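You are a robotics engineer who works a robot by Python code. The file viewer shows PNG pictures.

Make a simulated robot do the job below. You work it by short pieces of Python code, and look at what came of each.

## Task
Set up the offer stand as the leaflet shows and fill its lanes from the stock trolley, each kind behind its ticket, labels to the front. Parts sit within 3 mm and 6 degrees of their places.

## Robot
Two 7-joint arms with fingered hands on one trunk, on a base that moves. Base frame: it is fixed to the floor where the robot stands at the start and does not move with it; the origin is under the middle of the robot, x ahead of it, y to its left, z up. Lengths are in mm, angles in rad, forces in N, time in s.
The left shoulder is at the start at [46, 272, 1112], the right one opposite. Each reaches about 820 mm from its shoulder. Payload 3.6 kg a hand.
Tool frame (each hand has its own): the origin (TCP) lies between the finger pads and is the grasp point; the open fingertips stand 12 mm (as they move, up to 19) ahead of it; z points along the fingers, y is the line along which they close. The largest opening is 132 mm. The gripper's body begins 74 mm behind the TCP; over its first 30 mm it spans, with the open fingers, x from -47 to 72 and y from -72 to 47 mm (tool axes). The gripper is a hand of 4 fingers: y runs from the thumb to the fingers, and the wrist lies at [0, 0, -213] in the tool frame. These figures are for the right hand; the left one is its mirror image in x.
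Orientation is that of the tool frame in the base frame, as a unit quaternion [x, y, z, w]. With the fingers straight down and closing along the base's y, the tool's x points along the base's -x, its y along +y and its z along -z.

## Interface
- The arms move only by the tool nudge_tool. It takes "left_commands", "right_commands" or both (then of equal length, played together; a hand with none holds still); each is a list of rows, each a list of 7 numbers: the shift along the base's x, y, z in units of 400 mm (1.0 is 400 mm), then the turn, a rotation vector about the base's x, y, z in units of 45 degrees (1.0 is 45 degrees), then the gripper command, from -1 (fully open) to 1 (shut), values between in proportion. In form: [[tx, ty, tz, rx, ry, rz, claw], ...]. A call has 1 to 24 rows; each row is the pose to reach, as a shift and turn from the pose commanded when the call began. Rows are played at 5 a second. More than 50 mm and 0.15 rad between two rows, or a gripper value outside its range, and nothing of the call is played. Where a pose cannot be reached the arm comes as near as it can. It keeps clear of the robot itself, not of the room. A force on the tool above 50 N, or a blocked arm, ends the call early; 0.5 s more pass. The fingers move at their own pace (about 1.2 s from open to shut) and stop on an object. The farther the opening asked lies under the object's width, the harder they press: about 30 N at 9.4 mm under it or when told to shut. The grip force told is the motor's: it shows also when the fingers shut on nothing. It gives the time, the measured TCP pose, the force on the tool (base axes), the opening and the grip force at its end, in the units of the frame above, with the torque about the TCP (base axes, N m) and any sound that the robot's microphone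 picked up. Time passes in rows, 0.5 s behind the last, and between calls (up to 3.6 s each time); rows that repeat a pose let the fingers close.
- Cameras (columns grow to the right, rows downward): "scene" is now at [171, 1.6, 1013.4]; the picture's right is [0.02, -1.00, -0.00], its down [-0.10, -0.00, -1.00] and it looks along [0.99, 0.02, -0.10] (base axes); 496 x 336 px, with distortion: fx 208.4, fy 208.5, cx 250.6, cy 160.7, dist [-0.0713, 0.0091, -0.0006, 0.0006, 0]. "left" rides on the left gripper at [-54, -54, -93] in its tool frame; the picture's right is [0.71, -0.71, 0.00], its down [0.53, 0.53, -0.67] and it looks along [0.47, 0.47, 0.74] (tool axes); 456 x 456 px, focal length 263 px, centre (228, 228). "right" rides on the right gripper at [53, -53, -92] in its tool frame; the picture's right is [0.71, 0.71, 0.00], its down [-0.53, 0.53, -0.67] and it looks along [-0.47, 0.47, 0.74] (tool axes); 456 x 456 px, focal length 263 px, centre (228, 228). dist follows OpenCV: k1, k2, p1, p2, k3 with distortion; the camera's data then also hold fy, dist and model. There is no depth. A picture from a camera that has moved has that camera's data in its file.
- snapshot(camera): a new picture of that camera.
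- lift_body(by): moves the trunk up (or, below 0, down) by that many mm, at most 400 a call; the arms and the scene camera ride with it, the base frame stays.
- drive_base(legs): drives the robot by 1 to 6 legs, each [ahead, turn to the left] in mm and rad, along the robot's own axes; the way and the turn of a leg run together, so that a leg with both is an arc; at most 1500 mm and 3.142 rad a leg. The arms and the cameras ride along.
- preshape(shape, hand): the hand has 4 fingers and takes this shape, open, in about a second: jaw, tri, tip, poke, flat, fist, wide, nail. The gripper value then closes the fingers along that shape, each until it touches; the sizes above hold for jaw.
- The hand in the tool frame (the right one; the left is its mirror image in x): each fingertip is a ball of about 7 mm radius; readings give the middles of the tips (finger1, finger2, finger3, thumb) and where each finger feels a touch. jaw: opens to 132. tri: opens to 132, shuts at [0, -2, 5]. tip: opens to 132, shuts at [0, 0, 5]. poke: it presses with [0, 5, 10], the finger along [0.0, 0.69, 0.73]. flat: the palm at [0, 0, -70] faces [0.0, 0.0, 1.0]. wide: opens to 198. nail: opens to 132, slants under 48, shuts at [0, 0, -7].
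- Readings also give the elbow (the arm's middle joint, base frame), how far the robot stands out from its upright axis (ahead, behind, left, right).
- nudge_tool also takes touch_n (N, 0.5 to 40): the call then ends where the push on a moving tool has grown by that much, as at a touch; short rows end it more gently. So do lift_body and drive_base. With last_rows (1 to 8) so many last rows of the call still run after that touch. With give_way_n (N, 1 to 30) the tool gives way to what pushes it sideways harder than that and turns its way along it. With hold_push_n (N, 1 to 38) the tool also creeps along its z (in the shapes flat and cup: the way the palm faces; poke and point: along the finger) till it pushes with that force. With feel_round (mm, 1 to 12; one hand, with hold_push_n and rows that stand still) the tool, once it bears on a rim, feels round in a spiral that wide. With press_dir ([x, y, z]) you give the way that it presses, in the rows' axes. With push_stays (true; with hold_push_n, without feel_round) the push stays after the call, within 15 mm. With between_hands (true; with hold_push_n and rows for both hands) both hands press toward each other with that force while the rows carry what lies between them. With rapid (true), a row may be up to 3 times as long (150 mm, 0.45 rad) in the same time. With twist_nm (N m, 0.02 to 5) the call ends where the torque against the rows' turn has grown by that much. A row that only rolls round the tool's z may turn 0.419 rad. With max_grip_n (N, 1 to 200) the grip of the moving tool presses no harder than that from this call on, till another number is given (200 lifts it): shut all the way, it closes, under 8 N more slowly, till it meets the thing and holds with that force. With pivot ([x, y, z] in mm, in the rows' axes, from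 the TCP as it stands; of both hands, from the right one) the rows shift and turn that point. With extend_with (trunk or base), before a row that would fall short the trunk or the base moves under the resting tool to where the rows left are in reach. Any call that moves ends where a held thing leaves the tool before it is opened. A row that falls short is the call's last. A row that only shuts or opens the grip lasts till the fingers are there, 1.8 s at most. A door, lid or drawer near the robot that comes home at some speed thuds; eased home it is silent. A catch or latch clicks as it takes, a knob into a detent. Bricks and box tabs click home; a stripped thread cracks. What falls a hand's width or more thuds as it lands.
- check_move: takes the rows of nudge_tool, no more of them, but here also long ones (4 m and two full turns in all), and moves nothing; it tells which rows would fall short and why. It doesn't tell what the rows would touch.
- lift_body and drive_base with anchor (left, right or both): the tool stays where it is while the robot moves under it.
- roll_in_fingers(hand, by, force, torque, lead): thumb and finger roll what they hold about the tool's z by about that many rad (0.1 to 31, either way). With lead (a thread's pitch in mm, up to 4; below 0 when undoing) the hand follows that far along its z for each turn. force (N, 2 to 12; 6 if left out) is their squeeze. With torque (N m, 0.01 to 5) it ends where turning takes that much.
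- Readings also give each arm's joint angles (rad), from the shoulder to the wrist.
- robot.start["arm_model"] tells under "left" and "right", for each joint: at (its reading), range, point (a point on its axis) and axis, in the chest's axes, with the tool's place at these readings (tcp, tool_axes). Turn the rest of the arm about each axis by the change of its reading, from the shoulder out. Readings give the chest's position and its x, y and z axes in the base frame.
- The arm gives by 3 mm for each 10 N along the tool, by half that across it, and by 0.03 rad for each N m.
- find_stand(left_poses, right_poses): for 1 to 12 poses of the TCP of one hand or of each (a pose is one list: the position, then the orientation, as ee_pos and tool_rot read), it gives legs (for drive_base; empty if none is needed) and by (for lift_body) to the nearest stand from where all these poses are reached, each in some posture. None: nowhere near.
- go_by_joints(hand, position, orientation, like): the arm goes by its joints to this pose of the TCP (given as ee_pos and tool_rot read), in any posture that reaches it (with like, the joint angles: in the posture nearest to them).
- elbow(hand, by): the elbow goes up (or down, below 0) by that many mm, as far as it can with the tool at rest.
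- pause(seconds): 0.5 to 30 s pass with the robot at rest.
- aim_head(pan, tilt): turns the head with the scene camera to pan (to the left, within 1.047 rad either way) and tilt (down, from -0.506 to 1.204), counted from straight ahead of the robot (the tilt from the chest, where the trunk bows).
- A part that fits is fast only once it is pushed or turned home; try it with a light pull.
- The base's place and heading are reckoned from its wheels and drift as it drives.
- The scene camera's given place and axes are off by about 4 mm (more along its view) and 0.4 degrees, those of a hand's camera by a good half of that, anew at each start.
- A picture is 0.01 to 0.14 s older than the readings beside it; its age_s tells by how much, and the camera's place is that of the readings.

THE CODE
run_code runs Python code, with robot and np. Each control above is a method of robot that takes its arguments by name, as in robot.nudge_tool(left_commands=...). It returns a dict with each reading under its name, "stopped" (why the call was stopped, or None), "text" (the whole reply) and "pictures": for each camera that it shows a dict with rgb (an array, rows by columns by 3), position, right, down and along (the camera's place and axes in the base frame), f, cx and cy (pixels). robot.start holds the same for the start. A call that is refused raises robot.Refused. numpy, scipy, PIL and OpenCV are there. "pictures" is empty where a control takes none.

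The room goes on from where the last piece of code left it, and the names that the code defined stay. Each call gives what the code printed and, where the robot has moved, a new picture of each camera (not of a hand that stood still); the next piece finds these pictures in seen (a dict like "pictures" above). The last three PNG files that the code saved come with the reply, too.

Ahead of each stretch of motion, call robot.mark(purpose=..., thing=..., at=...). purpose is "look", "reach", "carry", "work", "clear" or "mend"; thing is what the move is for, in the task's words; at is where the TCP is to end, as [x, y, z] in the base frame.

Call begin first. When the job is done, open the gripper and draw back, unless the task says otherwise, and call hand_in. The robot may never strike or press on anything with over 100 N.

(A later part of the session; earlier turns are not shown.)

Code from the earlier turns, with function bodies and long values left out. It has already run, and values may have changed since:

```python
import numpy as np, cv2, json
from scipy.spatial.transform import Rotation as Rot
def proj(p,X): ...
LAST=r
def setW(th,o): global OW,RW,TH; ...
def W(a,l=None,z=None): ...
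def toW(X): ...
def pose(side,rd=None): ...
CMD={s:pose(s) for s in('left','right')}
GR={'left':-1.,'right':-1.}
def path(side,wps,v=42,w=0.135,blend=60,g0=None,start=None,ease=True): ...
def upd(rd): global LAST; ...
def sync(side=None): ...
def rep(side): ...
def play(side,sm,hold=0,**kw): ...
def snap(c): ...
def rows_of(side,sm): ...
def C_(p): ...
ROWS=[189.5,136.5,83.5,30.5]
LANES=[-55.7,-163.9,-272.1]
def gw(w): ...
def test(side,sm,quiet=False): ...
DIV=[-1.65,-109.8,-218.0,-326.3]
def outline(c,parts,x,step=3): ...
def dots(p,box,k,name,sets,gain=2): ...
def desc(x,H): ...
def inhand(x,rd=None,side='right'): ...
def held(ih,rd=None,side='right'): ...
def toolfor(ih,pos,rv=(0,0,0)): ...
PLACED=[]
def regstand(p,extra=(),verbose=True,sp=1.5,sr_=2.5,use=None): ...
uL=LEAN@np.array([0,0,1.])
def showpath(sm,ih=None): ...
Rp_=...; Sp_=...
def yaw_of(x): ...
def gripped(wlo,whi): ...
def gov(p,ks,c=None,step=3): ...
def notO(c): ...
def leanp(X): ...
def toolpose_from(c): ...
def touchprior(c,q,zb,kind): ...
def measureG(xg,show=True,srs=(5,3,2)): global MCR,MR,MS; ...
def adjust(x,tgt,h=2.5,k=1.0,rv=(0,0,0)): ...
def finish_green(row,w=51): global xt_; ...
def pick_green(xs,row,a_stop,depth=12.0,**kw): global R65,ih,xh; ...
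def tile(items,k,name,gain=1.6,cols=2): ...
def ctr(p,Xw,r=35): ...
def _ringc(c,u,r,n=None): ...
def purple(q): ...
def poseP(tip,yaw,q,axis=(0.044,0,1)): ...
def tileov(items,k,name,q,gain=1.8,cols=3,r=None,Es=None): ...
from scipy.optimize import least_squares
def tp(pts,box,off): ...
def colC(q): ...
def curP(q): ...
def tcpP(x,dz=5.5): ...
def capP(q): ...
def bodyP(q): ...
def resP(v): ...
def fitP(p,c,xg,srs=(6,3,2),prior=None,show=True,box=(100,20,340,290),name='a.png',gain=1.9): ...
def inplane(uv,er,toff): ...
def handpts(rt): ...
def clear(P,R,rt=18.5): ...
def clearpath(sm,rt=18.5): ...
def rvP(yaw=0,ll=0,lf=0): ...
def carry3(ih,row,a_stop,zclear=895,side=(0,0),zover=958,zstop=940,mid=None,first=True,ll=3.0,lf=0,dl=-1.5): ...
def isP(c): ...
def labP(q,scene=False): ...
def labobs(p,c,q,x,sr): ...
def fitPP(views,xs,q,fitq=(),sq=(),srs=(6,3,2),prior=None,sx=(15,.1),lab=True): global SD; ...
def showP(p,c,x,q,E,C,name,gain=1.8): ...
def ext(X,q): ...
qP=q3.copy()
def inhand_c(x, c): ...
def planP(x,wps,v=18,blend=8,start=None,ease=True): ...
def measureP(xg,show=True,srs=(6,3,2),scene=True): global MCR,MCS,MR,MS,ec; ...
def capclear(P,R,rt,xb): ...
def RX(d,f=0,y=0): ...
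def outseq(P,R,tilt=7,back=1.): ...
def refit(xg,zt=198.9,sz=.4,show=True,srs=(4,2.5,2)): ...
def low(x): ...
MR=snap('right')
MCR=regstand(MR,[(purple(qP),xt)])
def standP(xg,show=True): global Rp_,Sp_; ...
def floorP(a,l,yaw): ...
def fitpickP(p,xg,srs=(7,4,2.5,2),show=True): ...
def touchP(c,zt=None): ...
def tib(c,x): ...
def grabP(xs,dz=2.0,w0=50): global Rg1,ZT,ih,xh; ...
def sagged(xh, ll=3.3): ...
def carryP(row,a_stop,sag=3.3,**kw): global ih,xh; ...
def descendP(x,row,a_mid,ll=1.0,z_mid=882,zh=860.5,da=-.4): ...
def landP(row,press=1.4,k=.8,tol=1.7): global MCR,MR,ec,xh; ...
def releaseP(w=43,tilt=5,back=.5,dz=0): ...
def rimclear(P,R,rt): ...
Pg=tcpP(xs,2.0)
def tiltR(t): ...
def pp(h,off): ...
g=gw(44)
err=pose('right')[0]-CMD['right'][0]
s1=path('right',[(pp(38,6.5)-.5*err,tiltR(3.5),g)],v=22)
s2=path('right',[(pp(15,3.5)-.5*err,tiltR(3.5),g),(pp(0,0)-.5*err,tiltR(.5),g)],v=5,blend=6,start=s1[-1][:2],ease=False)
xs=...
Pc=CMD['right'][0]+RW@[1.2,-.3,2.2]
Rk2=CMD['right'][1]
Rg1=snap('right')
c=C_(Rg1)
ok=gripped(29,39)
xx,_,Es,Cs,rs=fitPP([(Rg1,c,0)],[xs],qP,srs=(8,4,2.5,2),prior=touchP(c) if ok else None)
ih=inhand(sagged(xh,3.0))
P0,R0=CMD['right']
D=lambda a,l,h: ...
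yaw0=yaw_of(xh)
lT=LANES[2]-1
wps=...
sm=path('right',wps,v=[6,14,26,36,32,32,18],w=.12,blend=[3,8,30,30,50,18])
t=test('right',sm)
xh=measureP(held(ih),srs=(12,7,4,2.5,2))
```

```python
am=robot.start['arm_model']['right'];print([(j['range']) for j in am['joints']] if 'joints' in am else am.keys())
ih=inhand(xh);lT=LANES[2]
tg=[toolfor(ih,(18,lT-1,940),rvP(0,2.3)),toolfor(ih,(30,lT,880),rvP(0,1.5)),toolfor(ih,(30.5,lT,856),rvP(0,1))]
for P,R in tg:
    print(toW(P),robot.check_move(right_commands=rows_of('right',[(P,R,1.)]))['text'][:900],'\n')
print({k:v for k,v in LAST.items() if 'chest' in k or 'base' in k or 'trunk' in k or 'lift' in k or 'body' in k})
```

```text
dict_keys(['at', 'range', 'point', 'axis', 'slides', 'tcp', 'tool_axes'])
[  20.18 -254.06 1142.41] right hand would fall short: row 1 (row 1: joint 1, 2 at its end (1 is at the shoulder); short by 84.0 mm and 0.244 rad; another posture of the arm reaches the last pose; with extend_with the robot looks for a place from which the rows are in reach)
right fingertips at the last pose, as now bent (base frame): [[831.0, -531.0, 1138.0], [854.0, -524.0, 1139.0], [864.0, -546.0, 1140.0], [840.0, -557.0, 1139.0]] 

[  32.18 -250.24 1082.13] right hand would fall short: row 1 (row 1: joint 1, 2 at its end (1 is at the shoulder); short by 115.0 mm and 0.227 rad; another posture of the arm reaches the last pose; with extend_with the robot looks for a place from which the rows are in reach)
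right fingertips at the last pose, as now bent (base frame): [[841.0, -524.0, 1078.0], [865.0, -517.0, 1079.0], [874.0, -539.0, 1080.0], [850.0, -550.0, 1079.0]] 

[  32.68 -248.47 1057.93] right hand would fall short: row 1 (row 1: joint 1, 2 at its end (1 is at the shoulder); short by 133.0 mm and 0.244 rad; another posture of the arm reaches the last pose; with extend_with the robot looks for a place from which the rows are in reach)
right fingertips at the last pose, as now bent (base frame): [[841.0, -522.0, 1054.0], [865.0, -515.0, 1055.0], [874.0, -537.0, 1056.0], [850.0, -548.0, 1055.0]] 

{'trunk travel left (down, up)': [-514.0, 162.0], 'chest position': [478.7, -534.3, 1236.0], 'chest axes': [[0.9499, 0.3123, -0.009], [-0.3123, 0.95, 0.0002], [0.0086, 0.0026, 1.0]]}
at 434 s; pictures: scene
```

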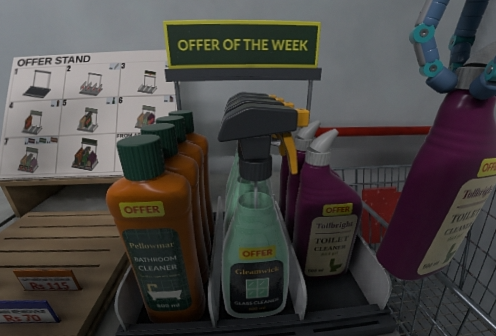

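```python
print({k:np.round(am[k],3).tolist() for k in('at','range','point','axis','tcp','tool_axes')},am['slides'])
AX=np.array(am['axis'],float);PT=np.array(am['point'],float);Q0=np.array(am['at'],float);RG=np.array(am['range'],float)
def fk(q,dz=0,dxy=(0,0)):
    R=np.eye(3);t=np.zeros(3);pts=[]
    for i in range(7):
        pts.append(R@PT[i]+t);Ri=Rot.from_rotvec(AX[i]/np.linalg.norm(AX[i])*(q[i]-Q0[i])).as_matrix();t=t+R@(PT[i]-Ri@PT[i]);R=R@Ri
    Cp=np.array(LAST['chest position'])+[0,0,dz]+RW@[dxy[0],dxy[1],0];Cr=np.array(LAST['chest axes']).T
    return Cp+Cr@(R@np.array(am['tcp'])+t),Cr@R@np.array(am['tool_axes']).T,[Cp+Cr@p for p in pts]
qn=np.array(LAST['right_joint angles']);P,R,pts=fk(qn);print(toW(P),toW(pose('right')[0]),Rot.from_matrix(R@pose('right')[1].T).magnitude());print([toW(p).round() for p in pts])
```

```text
{'at': [2.254, 1.382, -1.457, 1.591, -0.945, 2.011, 2.374], 'range': [[-1.152, 2.967], [-0.401, 2.566], [-2.566, 2.566], [0.035, 2.513], [-2.862, 2.862], [-2.007, 2.007], [-3.002, 3.002]], 'point': [[19.0, -214.5, 1.5], [34.6, -272.9, 32.8], [68.7, -343.6, 83.8], [165.9, -490.1, 216.5], [232.3, -451.8, 275.4], [350.0, -324.3, 366.3], [353.4, -324.3, 311.4]], 'axis': [[-0.0, -0.955, 0.296], [0.632, -0.229, -0.741], [0.364, -0.756, 0.544], [-0.705, 0.158, 0.691], [0.601, 0.651, 0.464], [-0.718, 0.694, -0.044], [0.061, 0.0, -0.998]], 'tcp': [363.0, -324.3, 153.8], 'tool_axes': [[-0.998, 0.0, -0.061], [0.0, 1.0, 0.0], [0.061, 0.0, -0.998]]} [False, False, False, False, False, False, False]
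[  -6.88 -333.29 1155.54] [  -5.17 -334.2  1152.62] 0.002154443793145561
[array([-309., -348., 1241.]), array([-328., -412., 1252.]), array([-273., -475., 1296.]), array([-125., -600., 1401.]), array([ -72., -519., 1399.]), array([ -12., -335., 1368.]), array([ -11., -335., 1313.])]
at 434 s; pictures: none, as the robot has not moved
```

```python
def ik(P,R,q0,dz=0,dxy=(0,0),m=.03):
    def f(q):
        p,r,_=fk(q,dz,dxy);return np.r_[(p-P),200*Rot.from_matrix(r@R.T).as_rotvec(),.5*(q-q0)]
    s=least_squares(f,np.clip(q0,RG[:,0]+m+1e-3,RG[:,1]-m-1e-3),bounds=(RG[:,0]+m,RG[:,1]-m));return s.x,np.linalg.norm(s.fun[:6])
off=fk(qn)[0]-pose('right')[0]
for dz,dl in((0,0),(-100,0),(-150,0),(-200,0),(-250,0),(0,100),(0,150),(-100,60),(-100,100)):
    print(dz,dl,[(round(e,1),q[:4].round(2).tolist()) for q,e in (ik(P+off,R,qn,dz,(0,dl)) for P,R in (tg[0],tg[2]))])
Pn,Rn=pose('right')
for dl,dzz in((0,0),(-100,30),(-200,30)):
    P=Pn+RW@[0,dl,dzz];qa,e=ik(P+off,Rn,qn);qb,e2=ik(P+off,Rn,np.array([1.66,.84,-1.21,1.89,1.81,-1.65,.63]));print(dl,qa.round(2),round(e,1),qb.round(2),round(e2,1))
    print('   ',[(toW(fk(qa+(qb-qa)*t)[0]).round().tolist(),round(np.degrees(np.arccos(-fk(qa+(qb-qa)*t)[1][2,2])))) for t in(.25,.5,.75)])
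```

```text
0 0 [(np.float64(69.5), [-1.12, 2.54, 1.51, 2.16]), (np.float64(95.8), [-1.12, 2.54, 1.27, 2.24])]
-100 0 [(np.float64(66.5), [-0.94, 2.54, 1.57, 2.01]), (np.float64(78.1), [-1.12, 2.54, 1.54, 2.12])]
-150 0 [(np.float64(70.0), [-0.84, 2.54, 1.57, 1.91]), (np.float64(76.2), [-1.03, 2.54, 1.57, 2.05])]
-200 0 [(np.float64(77.2), [-0.76, 2.54, 1.57, 1.82]), (np.float64(77.4), [-0.92, 2.54, 1.57, 1.97])]
-250 0 [(np.float64(88.0), [-0.68, 2.54, 1.57, 1.72]), (np.float64(82.1), [-0.83, 2.54, 1.57, 1.88])]
0 100 [(np.float64(7.8), [-1.12, 2.54, 1.44, 2.05]), (np.float64(34.6), [-1.12, 2.54, 1.19, 2.15])]
0 150 [(np.float64(0.0), [-1.12, 2.44, 1.4, 2.04]), (np.float64(7.1), [-1.12, 2.54, 1.13, 2.08])]
-100 60 [(np.float64(30.2), [-0.97, 2.54, 1.57, 1.93]), (np.float64(40.7), [-1.12, 2.54, 1.51, 2.06])]
-100 100 [(np.float64(7.0), [-1.0, 2.54, 1.57, 1.87]), (np.float64(16.9), [-1.12, 2.54, 1.48, 2.01])]
0 [-1.12  2.54  1.53  2.13  2.04 -1.36  0.18] 4.7 [ 1.58  1.17 -1.08  2.27  1.91 -1.63  0.4 ] 0.0
    [([6.0, -483.0, 1212.0], 14), ([-2.0, -521.0, 1195.0], 15), ([11.0, -431.0, 1164.0], 17)]
-100 [-1.12  2.26  1.52  2.1   2.06 -1.53 -0.09] 0.0 [ 1.55  1.53 -1.06  2.25  2.01 -1.67  0.05] 0.0
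    [([-17.0, -512.0, 1209.0], 8), ([-22.0, -533.0, 1199.0], 8), ([-10.0, -490.0, 1182.0], 9)]
-200 [-1.12  2.04  1.44  2.02  2.   -1.6  -0.4 ] 0.0 [ 1.56  1.81 -1.21  2.16  1.99 -1.64 -0.35] 0.0
    [([-15.0, -562.0, 1189.0], 4), ([-17.0, -571.0, 1185.0], 4), ([-10.0, -557.0, 1180.0], 3)]
at 434 s; pictures: none, as the robot has not moved
```

```python
RA=Rn;PA=W(-12,-530,1178);PB=W(-5,-470,1168)
qa,e=ik(PA+off,RA,qn);qb,e2=ik(PB+off,RA,np.array([1.66,1.5,-1.21,2.1,1.9,-1.63,0.]));print(qa.round(2),e,qb.round(2),e2)
print([(toW(fk(qa+(qb-qa)*t)[0]).round().tolist(),round(np.degrees(np.arccos(-fk(qa+(qb-qa)*t)[1][2,2]))),toW(fk(qa+(qb-qa)*t)[2][3]).round().tolist()) for t in np.linspace(0,1,7)])
sm=path('right',[(PA,RA,1.)],v=34);t=test('right',sm)
if t.startswith('every'):
    robot.mark(purpose="mend",thing="purple bottle (the shoulder is at its limit; change its posture over the trolley)",at=PB.tolist())
    play('right',sm,hold=0)
```

```text
[-1.12  2.03  1.44  2.06  2.   -1.59 -0.37] 0.0012602568092610368 [ 1.6   1.66 -1.22  2.26  1.98 -1.59 -0.1 ] 0.00048512811408563903
[([-14.0, -529.0, 1181.0], 1, [-257.0, -694.0, 1369.0]), ([-21.0, -549.0, 1182.0], 3, [-276.0, -700.0, 1366.0]), ([-23.0, -555.0, 1177.0], 4, [-284.0, -707.0, 1351.0]), ([-19.0, -545.0, 1168.0], 6, [-275.0, -713.0, 1334.0]), ([-11.0, -521.0, 1162.0], 7, [-251.0, -714.0, 1325.0]), ([-6.0, -491.0, 1163.0], 5, [-221.0, -707.0, 1333.0]), ([-7.0, -469.0, 1171.0], 1, [-197.0, -692.0, 1360.0])]
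7 rows: every row is in reach
right t 436.2 W [ -11.18 -527.52 1181.22] err [0.82 2.48 3.22] rot [-0.002, 0.005, -0.0] F [ 0.79  0.16 -5.1 ] T [0.05, 0.0, 0.01] w 33.9 gf 29.9 stop None
   q [-0.756, 2.049, 1.059, 2.058, 2.049, -1.553, -0.389] elbow [-255.92 -689.03 1384.32]
   ! right_touch: [[14.8, -0.9, 3.7], [0.0, 12.8, 2.3], [-13.8, -1.2, 1.6], [0.3, -16.8, 3.0]]
   ! right joints allow a turn about the tool's z of: [3.316, -2.618]
at 436 s; pictures: scene, right
```

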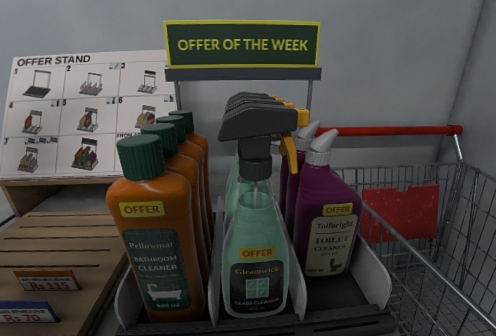

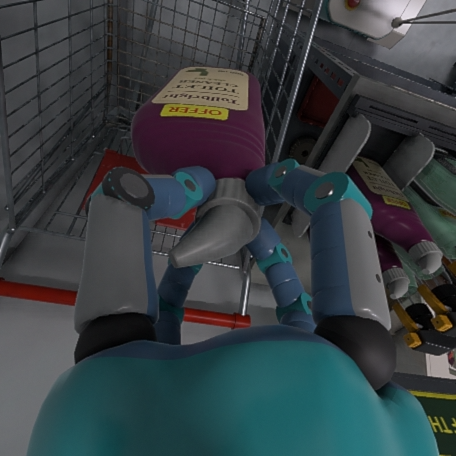

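```python
qa=np.array(LAST['right_joint angles'])
print([(toW(fk(qa+(qb-qa)*t)[0]).round().tolist(),round(np.degrees(np.arccos(-fk(qa+(qb-qa)*t)[1][2,2])))) for t in np.linspace(0,1,7)])
try:
    rd=robot.go_by_joints(hand='right',position=PB.tolist(),orientation=Rot.from_matrix(RA).as_quat().tolist(),like=qb.tolist());upd(rd);sync('right');GR['right']=1.;rep('right');print(rd['text'][-300:])
except robot.Refused as e: print('refused',e)
```

```text
[([-12.0, -528.0, 1183.0], 1), ([-18.0, -547.0, 1183.0], 3), ([-20.0, -551.0, 1177.0], 5), ([-16.0, -539.0, 1169.0], 6), ([-10.0, -516.0, 1164.0], 7), ([-6.0, -490.0, 1164.0], 5), ([-7.0, -469.0, 1171.0], 1)]
refused it found no way there; nothing moved
at 437 s; pictures: scene
```

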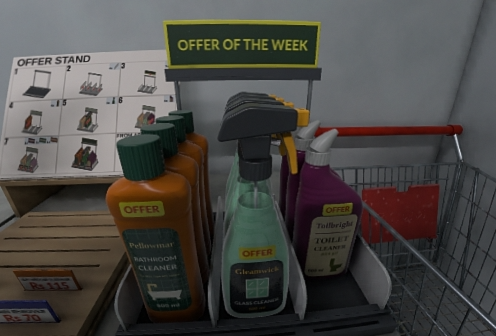

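```python
def selfm(P,R,q0,q1s):
    out=[];q=q0.copy()
    for q1 in q1s:
        def f(v):
            p,r,_=fk(np.r_[q1,v]);return np.r_[(p-P),200*Rot.from_matrix(r@R.T).as_rotvec()]
        s=least_squares(f,q[1:]);q=np.r_[q1,s.x];out.append((q.copy(),np.linalg.norm(s.fun),toW(fk(q)[2][3])))
    return out
for Pw in ((-11,-527.5,1181),(-11,-470,1170),(-11,-580,1170),(40,-530,1170)):
    print(Pw)
    q_,_=ik(W(Pw)+off,RA,qa)
    for q,e,el in selfm(W(Pw)+off,RA,q_,np.arange(-.9,2.2,.3)): print('  ',q.round(2),round(e,1),el.round())
```

```text
(-11, -527.5, 1181)
   [-0.9   2.04  1.22  2.06  2.03 -1.57 -0.38] 0.0 [-256. -691. 1376.]
   [-0.6   2.06  0.9   2.07  2.07 -1.53 -0.4 ] 0.0 [-260. -687. 1387.]
   [-0.3   2.11  0.57  2.08  2.13 -1.47 -0.43] 0.0 [-265. -679. 1404.]
   [-0.    2.36  0.11  2.1   2.31 -1.24 -0.61] 0.0 [-279. -633. 1464.]
   [ 0.3   2.05  0.    2.18  2.11 -1.44 -0.44] 19.8 [-292. -691. 1391.]
   [ 0.6   1.5   0.    2.17  1.88 -1.97 -0.2 ] 10.5 [-212. -716. 1256.]
   [ 0.9   1.71 -0.43  2.16  1.97 -1.78 -0.26] 0.0 [-228. -711. 1320.]
   [ 1.2   1.79 -0.79  2.18  1.99 -1.69 -0.3 ] 0.0 [-240. -707. 1345.]
   [ 1.5   1.81 -1.13  2.19  2.   -1.64 -0.31] 0.0 [-245. -704. 1358.]
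   [ 1.8   1.82 -1.46  2.2   1.99 -1.61 -0.33] 0.0 [-248. -701. 1367.]
   [ 2.1   1.82 -1.79  2.2   1.99 -1.58 -0.34] 0.0 [-251. -699. 1376.]
(-11, -470, 1170)
   [-0.9   2.17  1.22  2.13  2.07 -1.47 -0.21] 0.0 [-226. -672. 1395.]
   [-0.6   2.21  0.89  2.14  2.13 -1.39 -0.26] 0.0 [-234. -661. 1417.]
   [-0.3   2.33  0.53  2.16  2.25 -1.25 -0.35] 0.0 [-246. -637. 1452.]
   [-0.    2.78  0.    2.22  2.7  -0.9  -0.81] 10.5 [-278. -526. 1532.]
   [ 0.3   2.17  0.    2.33  2.19 -1.22 -0.36] 42.0 [-302. -672. 1421.]
   [ 0.6   1.42  0.    2.3   1.88 -1.9  -0.04] 34.0 [-198. -712. 1234.]
   [ 0.9   0.46  0.27  2.24  1.88 -2.94  0.53] 0.0 [ -37. -519. 1101.]
   [ 1.2  -0.14  0.72  2.26  1.36 -3.67  0.31] 0.0 [ -13. -326. 1135.]
   [ 1.5  -0.36  1.08  2.27  1.33 -4.03  0.44] 0.0 [ -27. -248. 1200.]
   [ 1.8  -0.44  1.43  2.28  1.29 -4.3   0.52] 0.0 [ -48. -210. 1263.]
   [ 2.1  -0.44  1.78  2.28  1.24 -4.54  0.6 ] 0.0 [ -72. -192. 1327.]
(-11, -580, 1170)
   [-0.9   1.94  1.15  1.99  1.97 -1.6  -0.54] 0.0 [-279. -703. 1359.]
   [-0.6   1.95  0.86  2.    1.99 -1.59 -0.54] 0.0 [-279. -703. 1360.]
   [-0.3   1.95  0.56  2.02  2.   -1.58 -0.54] 0.0 [-279. -702. 1362.]
   [-0.    1.97  0.24  2.04  2.03 -1.56 -0.55] 0.0 [-281. -701. 1368.]
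   [ 0.3   1.89  0.    2.06  1.98 -1.63 -0.51] 1.9 [-277. -710. 1347.]
   [ 0.6   1.9  -0.31  2.08  1.99 -1.63 -0.51] 0.0 [-275. -708. 1351.]
   [ 0.9   1.92 -0.62  2.1   1.99 -1.61 -0.52] 0.0 [-276. -707. 1355.]
   [ 1.2   1.92 -0.93  2.11  1.98 -1.6  -0.52] 0.0 [-277. -707. 1357.]
   [ 1.5   1.92 -1.24  2.12  1.96 -1.6  -0.52] 0.0 [-277. -707. 1358.]
   [ 1.8   1.92 -1.55  2.12  1.94 -1.6  -0.52] 0.0 [-277. -707. 1359.]
   [ 2.1   1.92 -1.86  2.12  1.92 -1.6  -0.52] 0.0 [-277. -707. 1360.]
(40, -530, 1170)
   [-0.9   2.19  1.09  1.88  2.05 -1.47 -0.47] 0.0 [-221. -670. 1395.]
   [-0.6   2.25  0.73  1.89  2.14 -1.37 -0.53] 0.0 [-226. -655. 1421.]
   [-0.3   2.49  0.26  1.91  2.4  -1.15 -0.72] 0.0 [-232. -604. 1477.]
   [-0.    2.45  0.    2.07  2.37 -1.04 -0.73] 33.6 [-279. -614. 1481.]
   [ 0.3   1.89  0.    2.13  1.97 -1.44 -0.45] 48.6 [-277. -709. 1347.]
   [ 0.6   1.35  0.    2.07  1.7  -2.01 -0.29] 29.0 [-187. -706. 1215.]
   [ 0.9   0.49  0.38  2.    0.64 -2.95 -0.82] 0.0 [ -40. -531. 1106.]
   [ 1.2   0.02  0.82  2.02 -1.41 -2.59 -2.57] 0.0 [   1. -377. 1142.]
   [ 1.5  -0.17  1.19  2.03 -1.63 -2.22 -2.6 ] 0.0 [   1. -302. 1211.]
   [ 1.8  -0.23  1.54  2.03 -1.76 -1.91 -2.56] 0.0 [ -13. -263. 1284.]
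   [ 2.1  -0.19  1.9   2.03 -1.89 -1.62 -2.49] 0.0 [ -37. -251. 1362.]
at 437 s; pictures: none, as the robot has not moved
```

```python
def tryj(Pw,q1,R=RA):
    q_,_=ik(W(Pw)+off,R,np.array([1.5,1.8,-1.13,2.19,2.,-1.64,-.31]));qb=selfm(W(Pw)+off,R,q_,np.linspace(q_[0],q1,4))[-1][0];qa=np.array(LAST['right_joint angles'])
    L=[(toW(fk(qa+(qb-qa)*t)[0]).round().tolist(),round(np.degrees(np.arccos(-fk(qa+(qb-qa)*t)[1][2,2])))) for t in np.linspace(0,1,5)];print(qb.round(2),L)
    if max(l[1] for l in L)>8: return False
    try:
        rd=robot.go_by_joints(hand='right',position=W(Pw).tolist(),orientation=Rot.from_matrix(R).as_quat().tolist(),like=qb.tolist());upd(rd);sync('right');GR['right']=1.;rep('right');return True
    except robot.Refused as e: print('refused',e);return False
tryj((-11,-530,1190),1.3)
```

```text
[ 1.3   1.8  -0.88  2.17  2.01 -1.7  -0.31] [([-12.0, -528.0, 1183.0], 1), ([-20.0, -553.0, 1189.0], 3), ([-22.0, -560.0, 1189.0], 3), ([-17.0, -549.0, 1187.0], 3), ([-13.0, -529.0, 1193.0], 1)]
right t 441.7 W [ -11.31 -530.43 1189.92] err [0. 0. 0.] rot [0.0, 0.0, 0.0] F [ 0.7  -0.13 -5.9 ] T [0.12, 0.04, -0.01] w 33.9 gf 30.2 stop None
   q [1.258, 1.794, -0.848, 2.171, 2.004, -1.693, -0.307] elbow [-241.75 -707.63 1351.02]
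   ! right_touch: [[14.5, -1.2, 3.5], [-0.2, 13.0, 2.8], [-13.7, -1.2, 2.3], [0.3, -17.0, 2.9]]
at 442 s; pictures: scene, right
```

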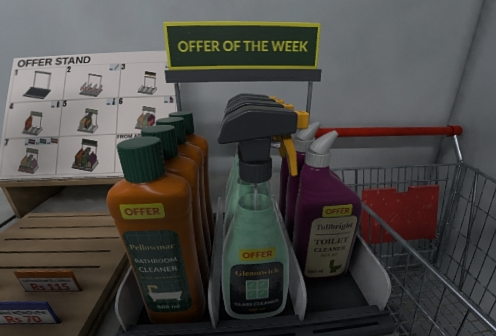

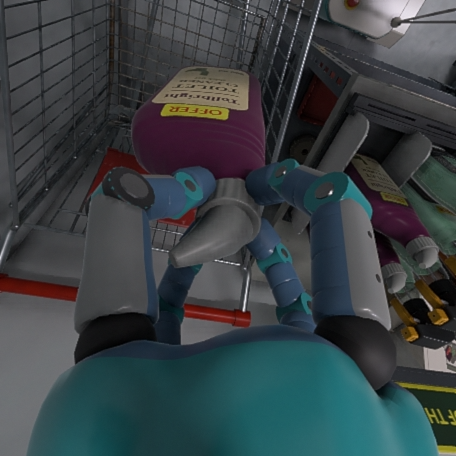

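```python
lT=LANES[2]-1
wps=[(*toolfor(ih,(12,lT-35,955),rvP(1,2.8)),1.),(*toolfor(ih,(19,lT,940),rvP(0,2.3)),1.)]
sm=path('right',wps,v=[34,18],w=.12,blend=[18]);showpath(sm,ih);t=test('right',sm+[(*toolfor(ih,(30,lT,895),rvP(0,1.5)),1.),(*toolfor(ih,(30.5,lT,856),rvP(0,1)),1.)])
if t.startswith('every'):
    robot.mark(purpose="carry",thing="purple bottle",at=W(ROWS[3],LANES[2]+24,1059).tolist())
    play('right',sm,hold=1);xh=measureP(held(ih),srs=(10,6,3,2))
```

```text
[(-4, -528, 985), (-2, -497, 981), (1, -466, 977), (3, -435, 972), (5, -405, 968), (7, -374, 964), (10, -343, 960), (12, -312, 955), (15, -295, 949), (18, -280, 943), (19, -273, 940)]
13 rows: every row is in reach
right t 445.2 W [  20.97 -252.78 1142.42] err [-0.21  1.28  0.01] rot [0.003, -0.005, 0.0] F [ 0.22 -0.28 -5.7 ] T [0.14, -0.03, 0.0] w 33.8 gf 30.1 stop None
   q [1.607, 0.833, -1.114, 2.051, 1.819, -1.696, 0.747] elbow [  -7.5  -534.53 1320.02]
   ! right_touch: [[15.3, -1.3, 3.2], [-0.2, 13.2, 3.0], [-15.1, -0.7, 0.6], [0.4, -17.1, 2.3]]
   ! right joints allow a turn about the tool's z of: [2.269, -3.665]
right reg [ 0.  -0.  -0.   0.   0.4 -0.6] {'Fin': (16, 0.01)}
bottom [  20.8 -272.6  939.3] top [  19.2 -282.7 1173.1] lean(a,l) [-0.39 -2.47] yaw -0.3 [(108, 0.73, 18)] [0.1 0.1 0.3 0.1 0.1 0.4]
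touch in bottle [ -0.13  26.08 200.54] tool [  20.5  -254.09 1143.02] clear {'grn': (26.6, 'noz3'), 'hdr': (169.6, 'sign')}
at 445 s; pictures: scene, right, a.png
```

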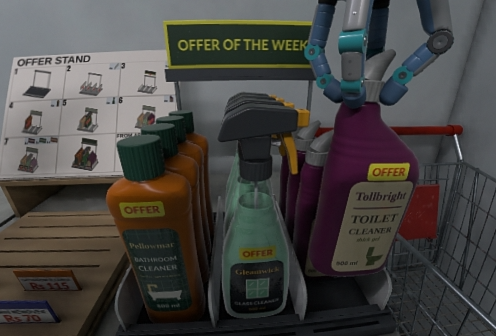

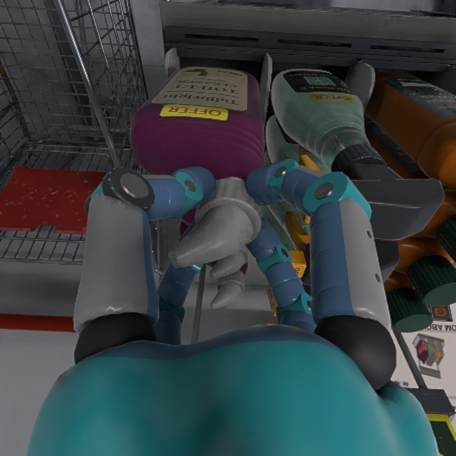

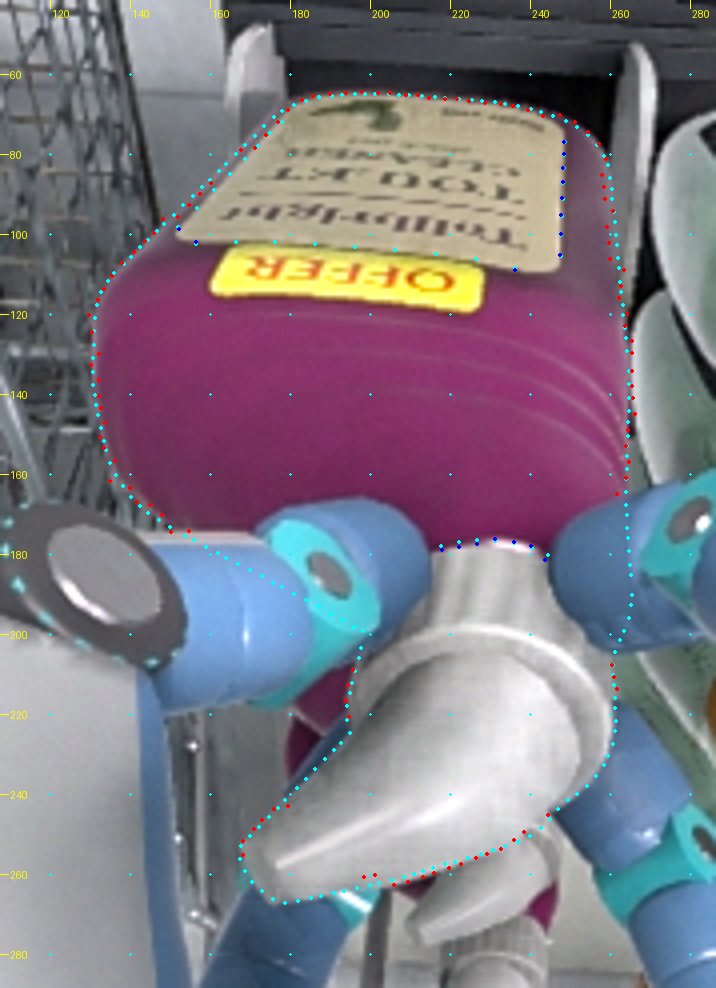

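```python
ZT=200.3
xh=descendP(xh,3,ROWS[3]-.5,da=0,z_mid=883);print(low(xh))
```

```text
[21.1, 13.5, 12.1, 10.7, 8.9, 8.4, 7.9, 7.6, 8.2, 8.8]
10 rows: every row is in reach
right t 448.3 W [  30.58 -251.76 1086.32] err [-1.03  0.25  0.46] rot [0.0, -0.008, 0.004] F [-0.25  0.19 -5.5 ] T [0.12, -0.01, 0.01] w 34.1 gf 29.9 stop None
   q [1.513, 0.794, -1.196, 2.047, 1.684, -1.639, 0.724] elbow [  -1.25 -529.65 1287.72]
   ! right_touch: [[15.6, -1.3, 3.3], [0.1, 12.6, 3.5], [-14.2, -1.8, 2.2], [-0.5, -16.4, 2.7]]
   ! right joints allow a turn about the tool's z of: [2.269, -3.665]
right t 450.0 W [  31.46 -246.88 1063.72] err [-0.66  1.49  0.69] rot [0.006, -0.006, 0.002] F [ 1.11 -0.16 -6.  ] T [0.13, -0.03, -0.01] w 34.1 gf 29.7 stop None
   q [1.484, 0.763, -1.23, 2.039, 1.634, -1.621, 0.733] elbow [   0.77 -527.05 1274.52]
   ! right_touch: [[14.4, -1.7, 3.8], [0.0, 12.9, 3.6], [-15.2, -1.1, 2.0], [0.0, -16.5, 3.3]]
   ! right joints allow a turn about the tool's z of: [2.269, -3.665]
right reg [ 0.1 -0.5 -0.3  0.5  0.4 -0.6] {'D2': (1, 0.02), 'Fin': (10, 0.11)}
bottom [  31.9 -270.8  858. ] top [  30.6 -275.3 1092. ] lean(a,l) [-0.31 -1.11] yaw 0.2 [(104, 0.66, 18)] [0.1 0.2 0.2 0.1 0.1 0.4]
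touch in bottle [ -0.85  25.44 200.7 ] tool [  30.77 -247.77 1062.28] clear {'grn': (9.6, 'noz2'), 'hdr': (154.5, 'bar')}
857.2
at 450 s; pictures: scene, right, a.png
```

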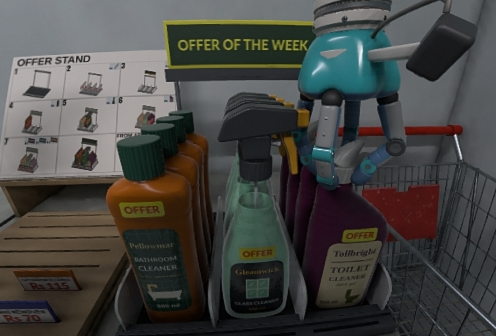

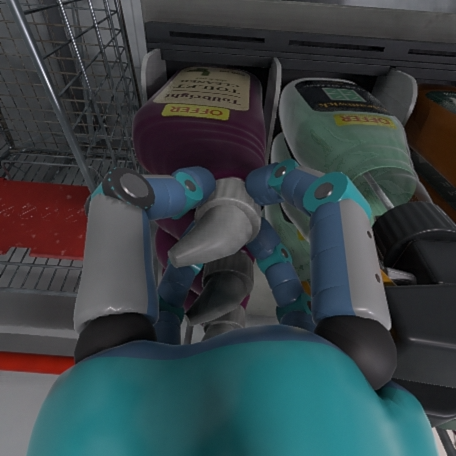

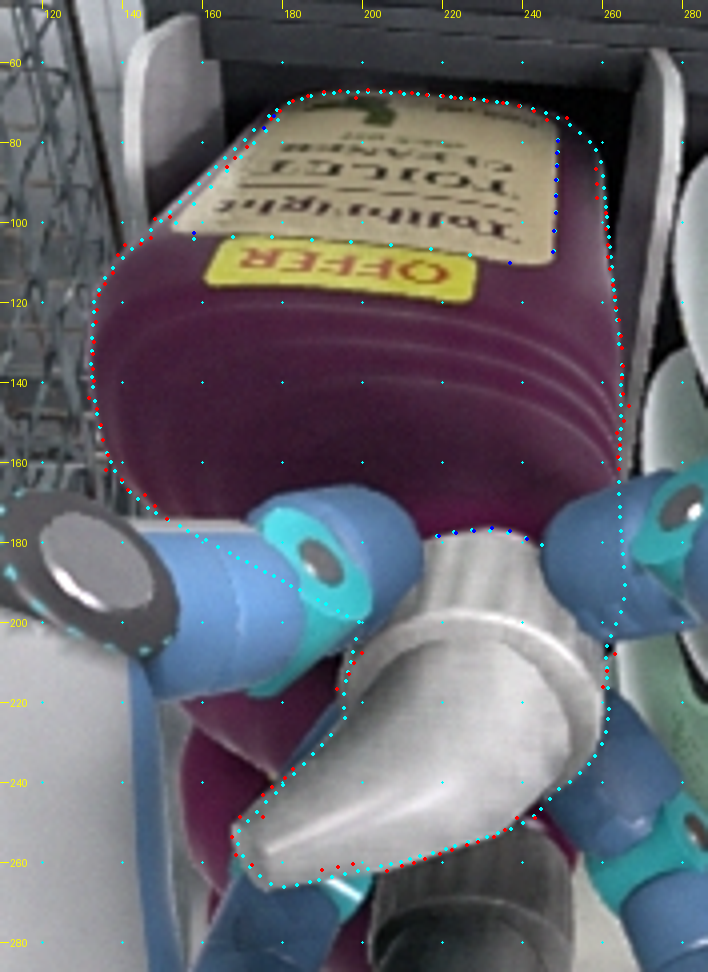

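```python
def standlines(c):
    L=[]
    for l0,l1 in((-12.3,-98.3),(-120.6,-206.3),(-228.5,-314)):
        L+=[W(-17.9+s*2.5,l,865.5) for s in(-1,1) for l in np.linspace(l0,l1,8)]
    for d in DIV:
        L+=[W(2.2,d+s*1.5,z) for s in(-1,1) for z in(853.5,861,869.5)]+[W(a,d+s*1.5,853.5) for s in(-1,1) for a in(10,20,30,40)]
    return proj(c,np.array(L))
dots(MR,(130,10,330,130),7,'a.png',[(standlines(MCR),'yellow')],gain=3)
```

```text
at 450 s; pictures: a.png
```

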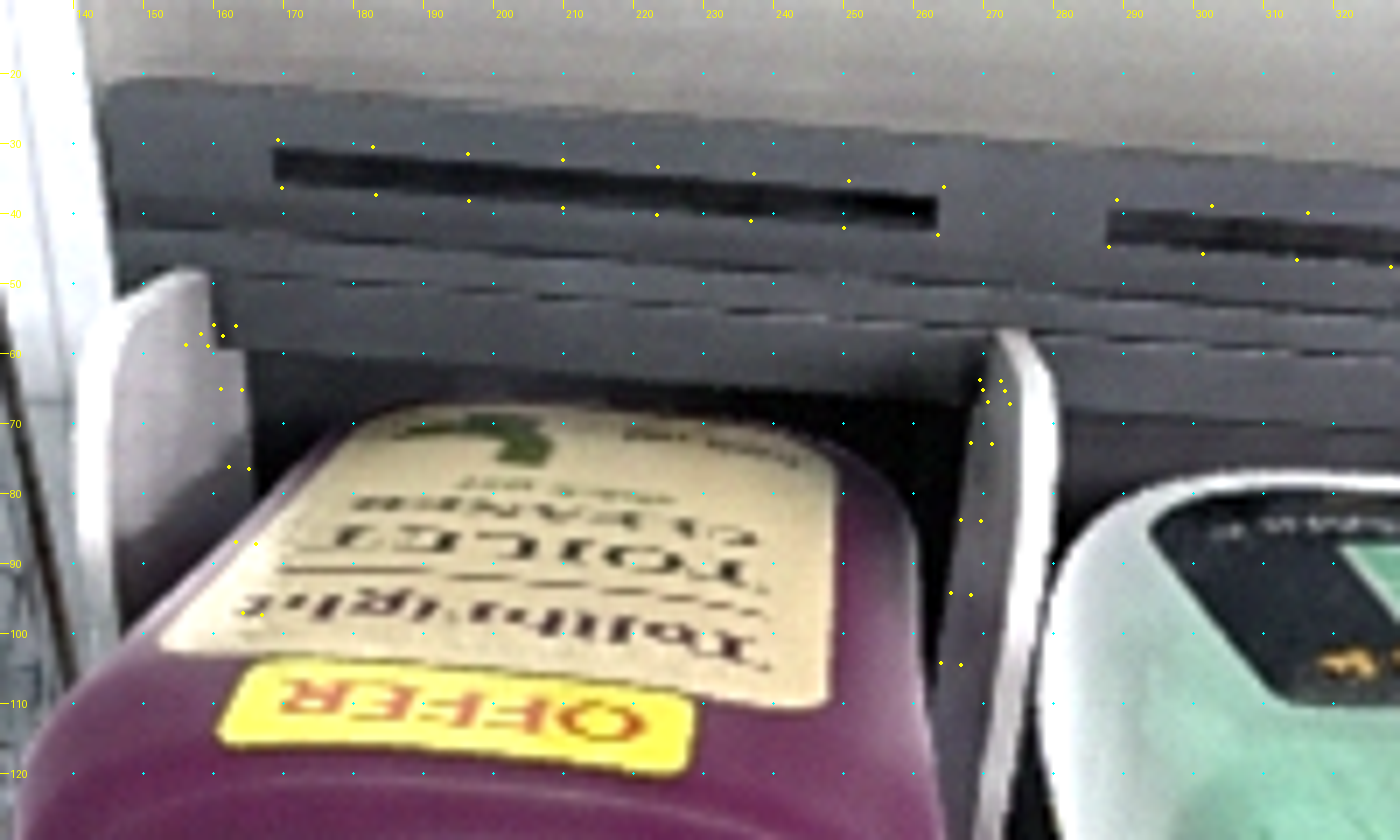

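```python
if landP(3,press=2.3,k=.55):
    releaseP(back=1.);r=standP(xh)
```

```text
right t 451.7 W [  32.92 -249.16 1062.12] err [ 1.55 -0.05  1.99] rot [-0.001, -0.003, 0.004] F [ 0.25  0.44 -3.7 ] T [0.1, -0.03, 0.0] w 34.1 gf 29.7 stop None
   q [1.482, 0.759, -1.236, 2.035, 1.628, -1.621, 0.731] elbow [   2.92 -525.97 1272.72]
   ! right_touch: [[15.6, -1.0, 3.0], [0.1, 12.9, 2.9], [-15.3, -1.5, 1.3], [-0.4, -17.1, 3.0]]
   ! right joints allow a turn about the tool's z of: [2.269, -3.665]
[0.09, 0.07, -4.76]
right reg [ 0.  -0.2 -0.1  0.2 -0.5  0.9] {'Fin': (11, 0.0)}
bottom [  31.7 -274.3  857.8] top [  30.9 -275.9 1091.8] lean(a,l) [-0.21 -0.39] yaw 1.1 [(103, 0.56, 17)] low 857.4
[(6.2, 4.4), (6.3, 4.5), (5.8, 4.5), (3.5, 4.7), (4.4, 8.3), (11.3, 9.3), (20.1, 23.4)]
at 452 s; pictures: scene, a.png
```

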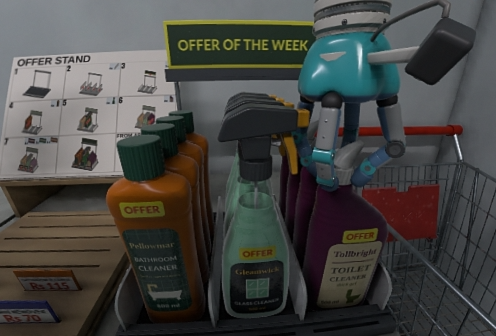

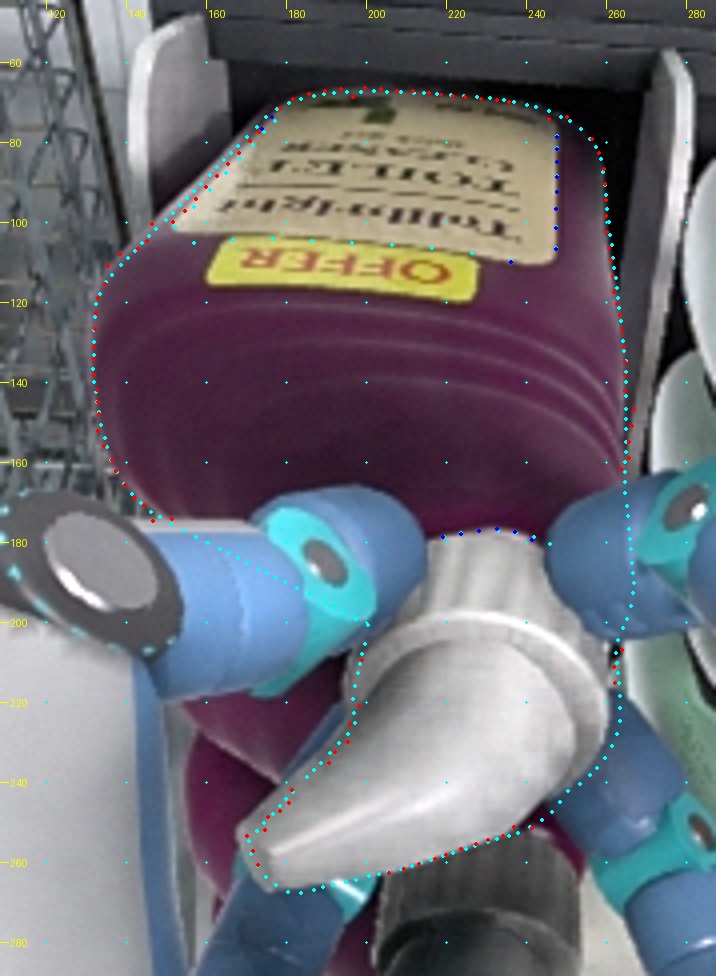

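```python
P,R=CMD['right'];g=GR['right'];d=RW@np.array([-.7,2.2,0])
play('right',[(P+d+[0,0,.6],R,g),(P+d-[0,0,.3],R,g)],hold=2);print(LAST.get('right_mean force'))
xt=xh.copy();xt[:3]+=[-.7,2,0]
MR=snap('right');MCR=regstand(MR,[(purple(qP),xt)]);ec=toolpose_from(MCR)[0]-CMD['right'][0];xh=refit(xt,zt=ZT,show=False)
dots(MR,(130,10,330,130),7,'a.png',[(standlines(MCR),'yellow'),(outline(MCR,purple(qP),xh)[0],'cyan')],gain=3)
```

```text
right t 453.0 W [  31.74 -246.98 1061.02] err [ 1.08 -0.07  1.19] rot [0.003, -0.004, 0.004] F [ 0.03 -0.22 -3.8 ] T [0.12, 0.0, 0.01] w 34.1 gf 30.1 stop None
   q [1.484, 0.756, -1.236, 2.035, 1.63, -1.621, 0.737] elbow [   2.4  -521.17 1273.72]
   ! right_touch: [[14.7, -0.7, 2.3], [-0.6, 13.9, 2.7], [-14.6, -1.3, 2.1], [-0.4, -15.9, 2.8]]
   ! right joints allow a turn about the tool's z of: [2.269, -3.665]
[-0.12, 0.21, -4.96]
right reg [ 0.1 -1.1 -0.6  0.9  0.3 -0.5] {'Fin': (8, 0.11)}
bottom [  31.1 -271.8  856.9] top [  30.2 -274.  1090.9] lean(a,l) [-0.23 -0.54] yaw 0.7 [(98, 0.46, 18)] low 856.4
at 453 s; pictures: scene, a.png
```

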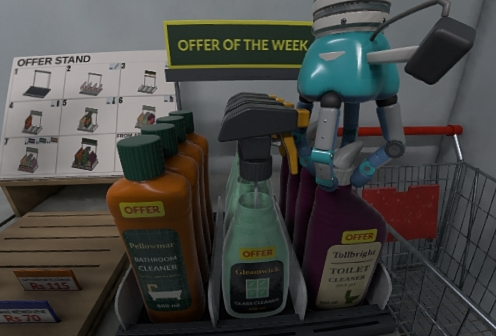

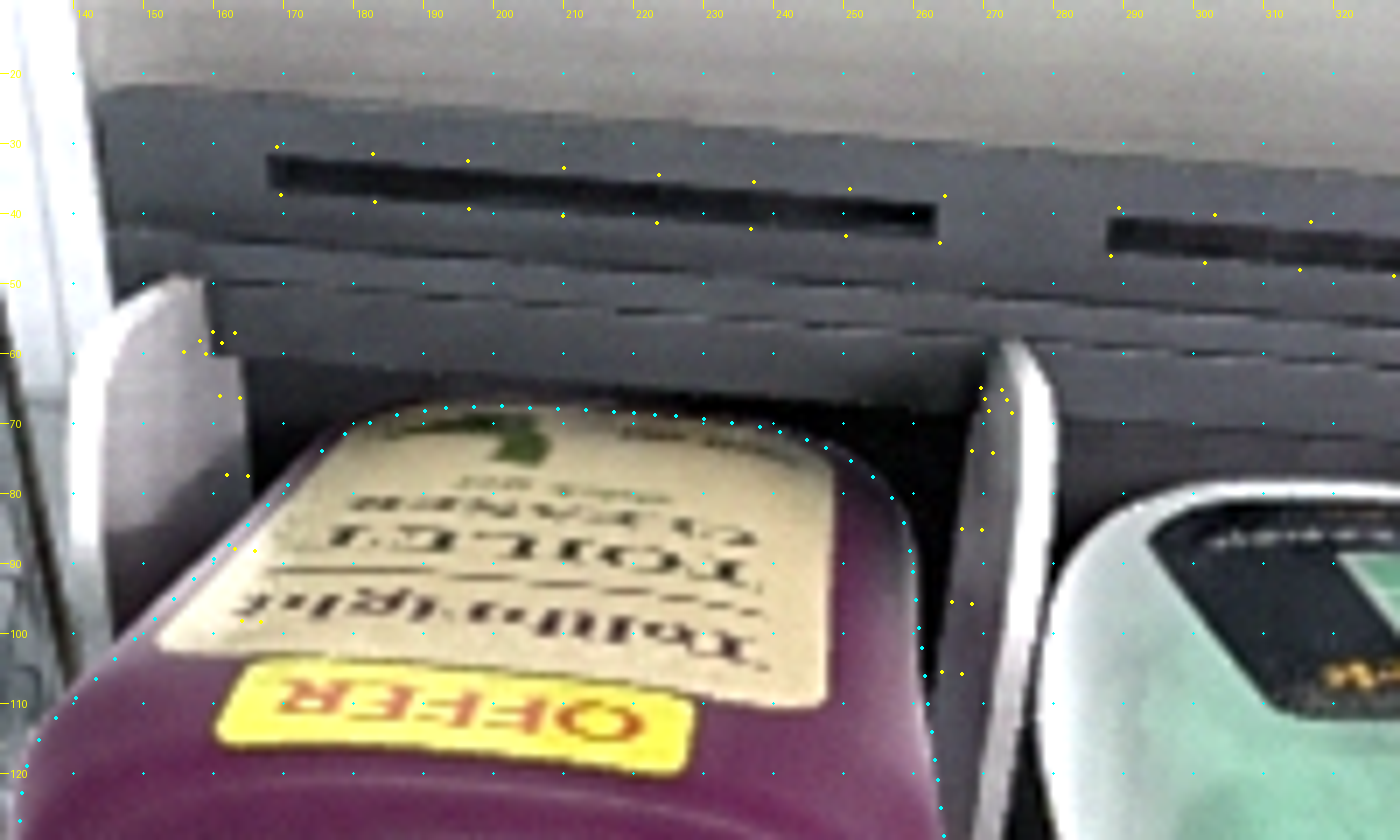

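```python
P,R=CMD['right'];P=P-[0,0,.8];g=gw(43);sq=outseq(P,R,5,1.)
sm=[(P,R,1.),(P,R,1.)]+[(P,R,g)]*3+[(p,r,g) for p,r in sq[2:]];t=test('right',sm)
if t.startswith('every'):
    robot.mark(purpose="clear",thing="purple bottle",at=sm[-1][0].tolist())
    play('right',sm);r=standP(xh)
    c=regstand(Rp_,[(purple(qP),r)]);dots(Rp_,(130,0,330,130),7,'a.png',[(standlines(c),'yellow'),(outline(c,purple(qP),r)[0],'cyan')],gain=3)
```

```text
10 rows: every row is in reach
right t 456.2 W [  18.27 -262.53 1117.02] err [-0.4  -1.62 -0.01] rot [0.002, -0.0, 0.004] F [-0.63 -0.32  0.  ] T [0.02, -0.02, 0.0] w 43.7 gf 0.0 stop None
   q [1.531, 0.88, -1.127, 2.108, 1.77, -1.627, 0.719] elbow [ -14.78 -552.35 1302.82]
   ! right joints allow a turn about the tool's z of: [2.269, -3.665]
right reg [ 0.  -0.9 -0.5  0.9  0.1 -0.1] {'Fin': (8, 0.08)}
STANDING bottom [  30.6 -274.7  855.7] top [  30.3 -275.2 1089.7] lean(a,l) [-0.07 -0.13] yaw 0.0 [(79, 0.43, 22)]
right reg [ 0.  -0.9 -0.5  0.9  0.2 -0.3] {'Fin': (7, 0.04)}
at 456 s; pictures: scene, right, b.png, a.png
```

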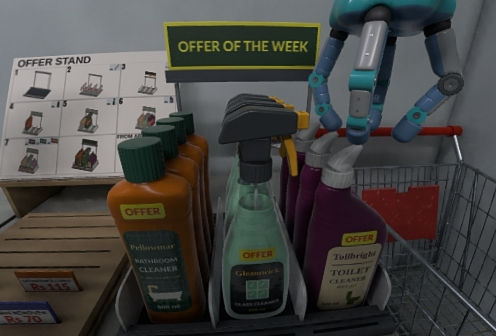

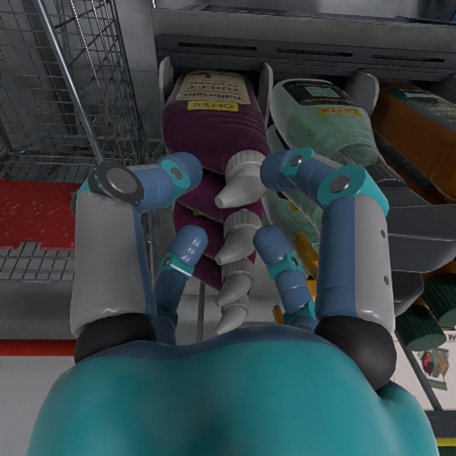

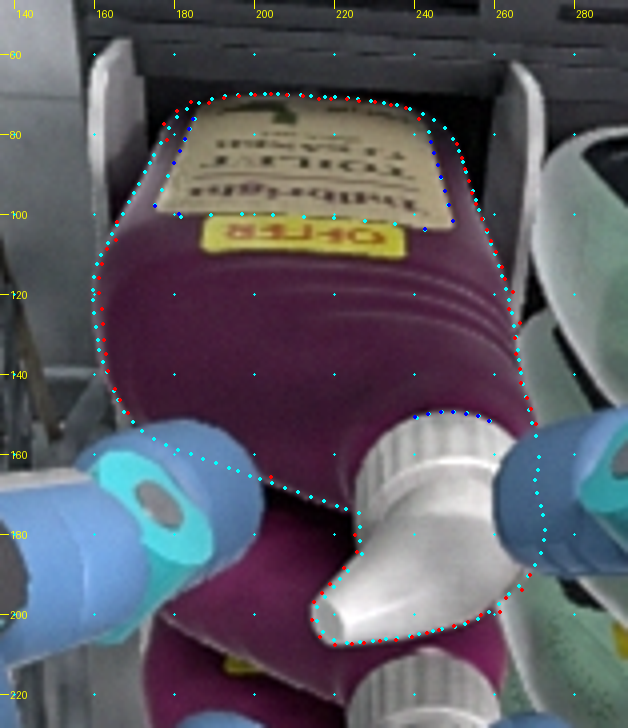

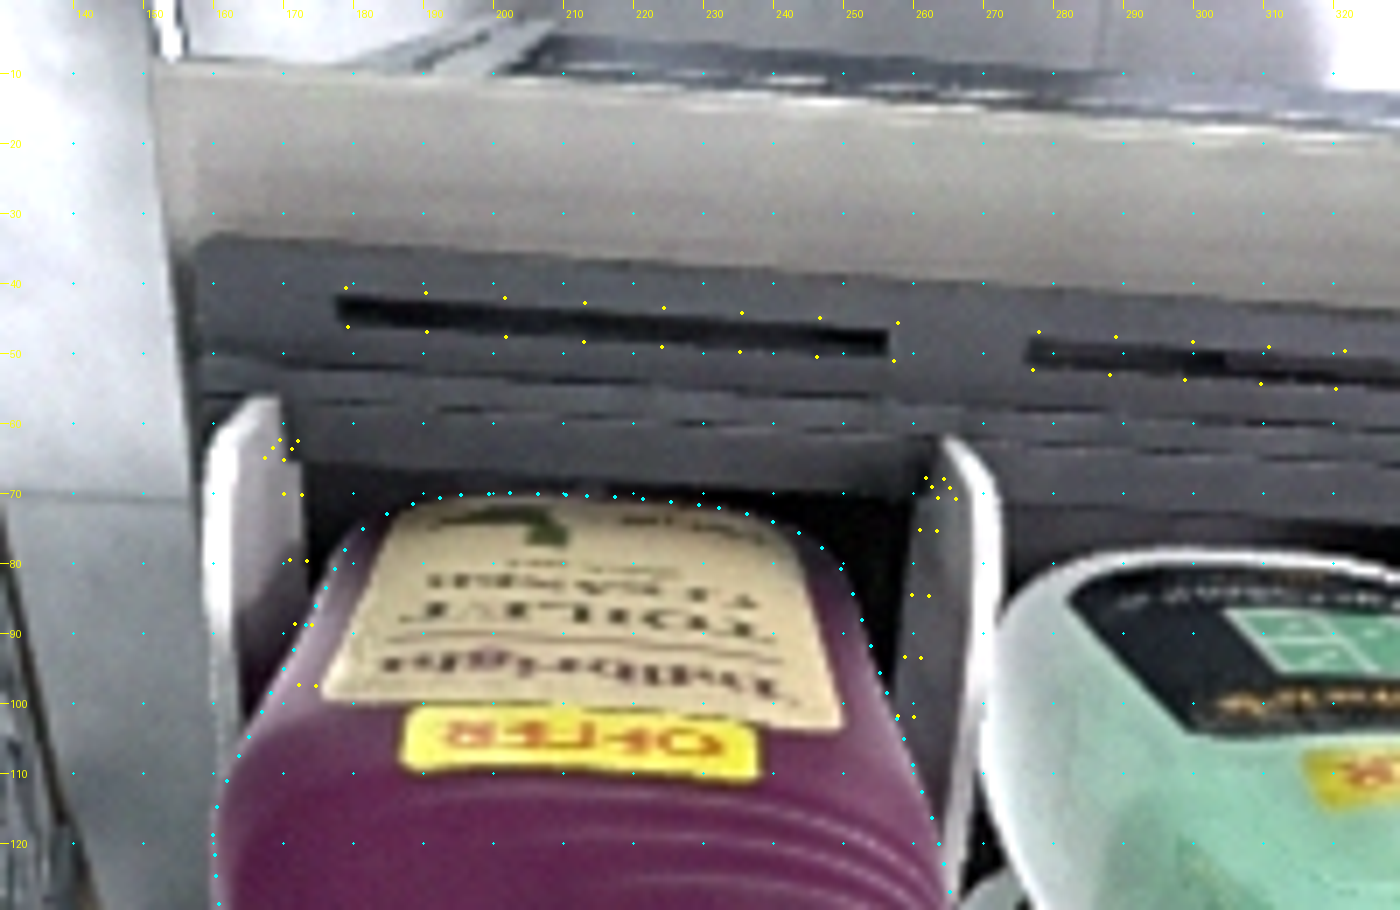

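```python
r4=r.copy();r4[1]+=1.1;PLACED.append((purple(qP),r4))
sets=[(outline(c,capP(qP),np.r_[x[:2]-[0,1.1],856,0,0,x[5]],2)[0],'cyan') for m,x in PLACED[8:12]]
dots(Rp_,(190,140,290,345),6,'a.png',sets,gain=1.8)
cs=regstand(Sp_,[(m,x) for m,x in PLACED])
xx,_,Es,Cs,rs=fitPP([(Sp_,cs,0)],[r4],qP,srs=(5,3,2),prior=lambda X,q:np.r_[X[0][3:5]/.002,(X[0][2]-855.5)/2,(X[0][0]-30.8)/1.]);print(desc(xx[0],qP[0]),rs)
dots(Sp_,(290,130,410,336),6,'b.png',[(outline(cs,purple(qP),xx[0],2)[0],'cyan'),(Es[0],'red'),(standlines(cs),'yellow')],gain=1.8)
```

```text
scene reg [ 0.1  0.2  0.2 -0.  -0.3 -0.8] {'D0': (1, -1.07), 'D1': (1, 0.13), 'D2': (1, -0.52), 'Fin': (5, -0.03)}
bottom [  31.6 -275.9  856.3] top [  30.9 -275.8 1090.4] lean(a,l) [-0.16  0.02] yaw 0.8 [(92, 0.4, 18)]
at 456 s; pictures: a.png, b.png
```

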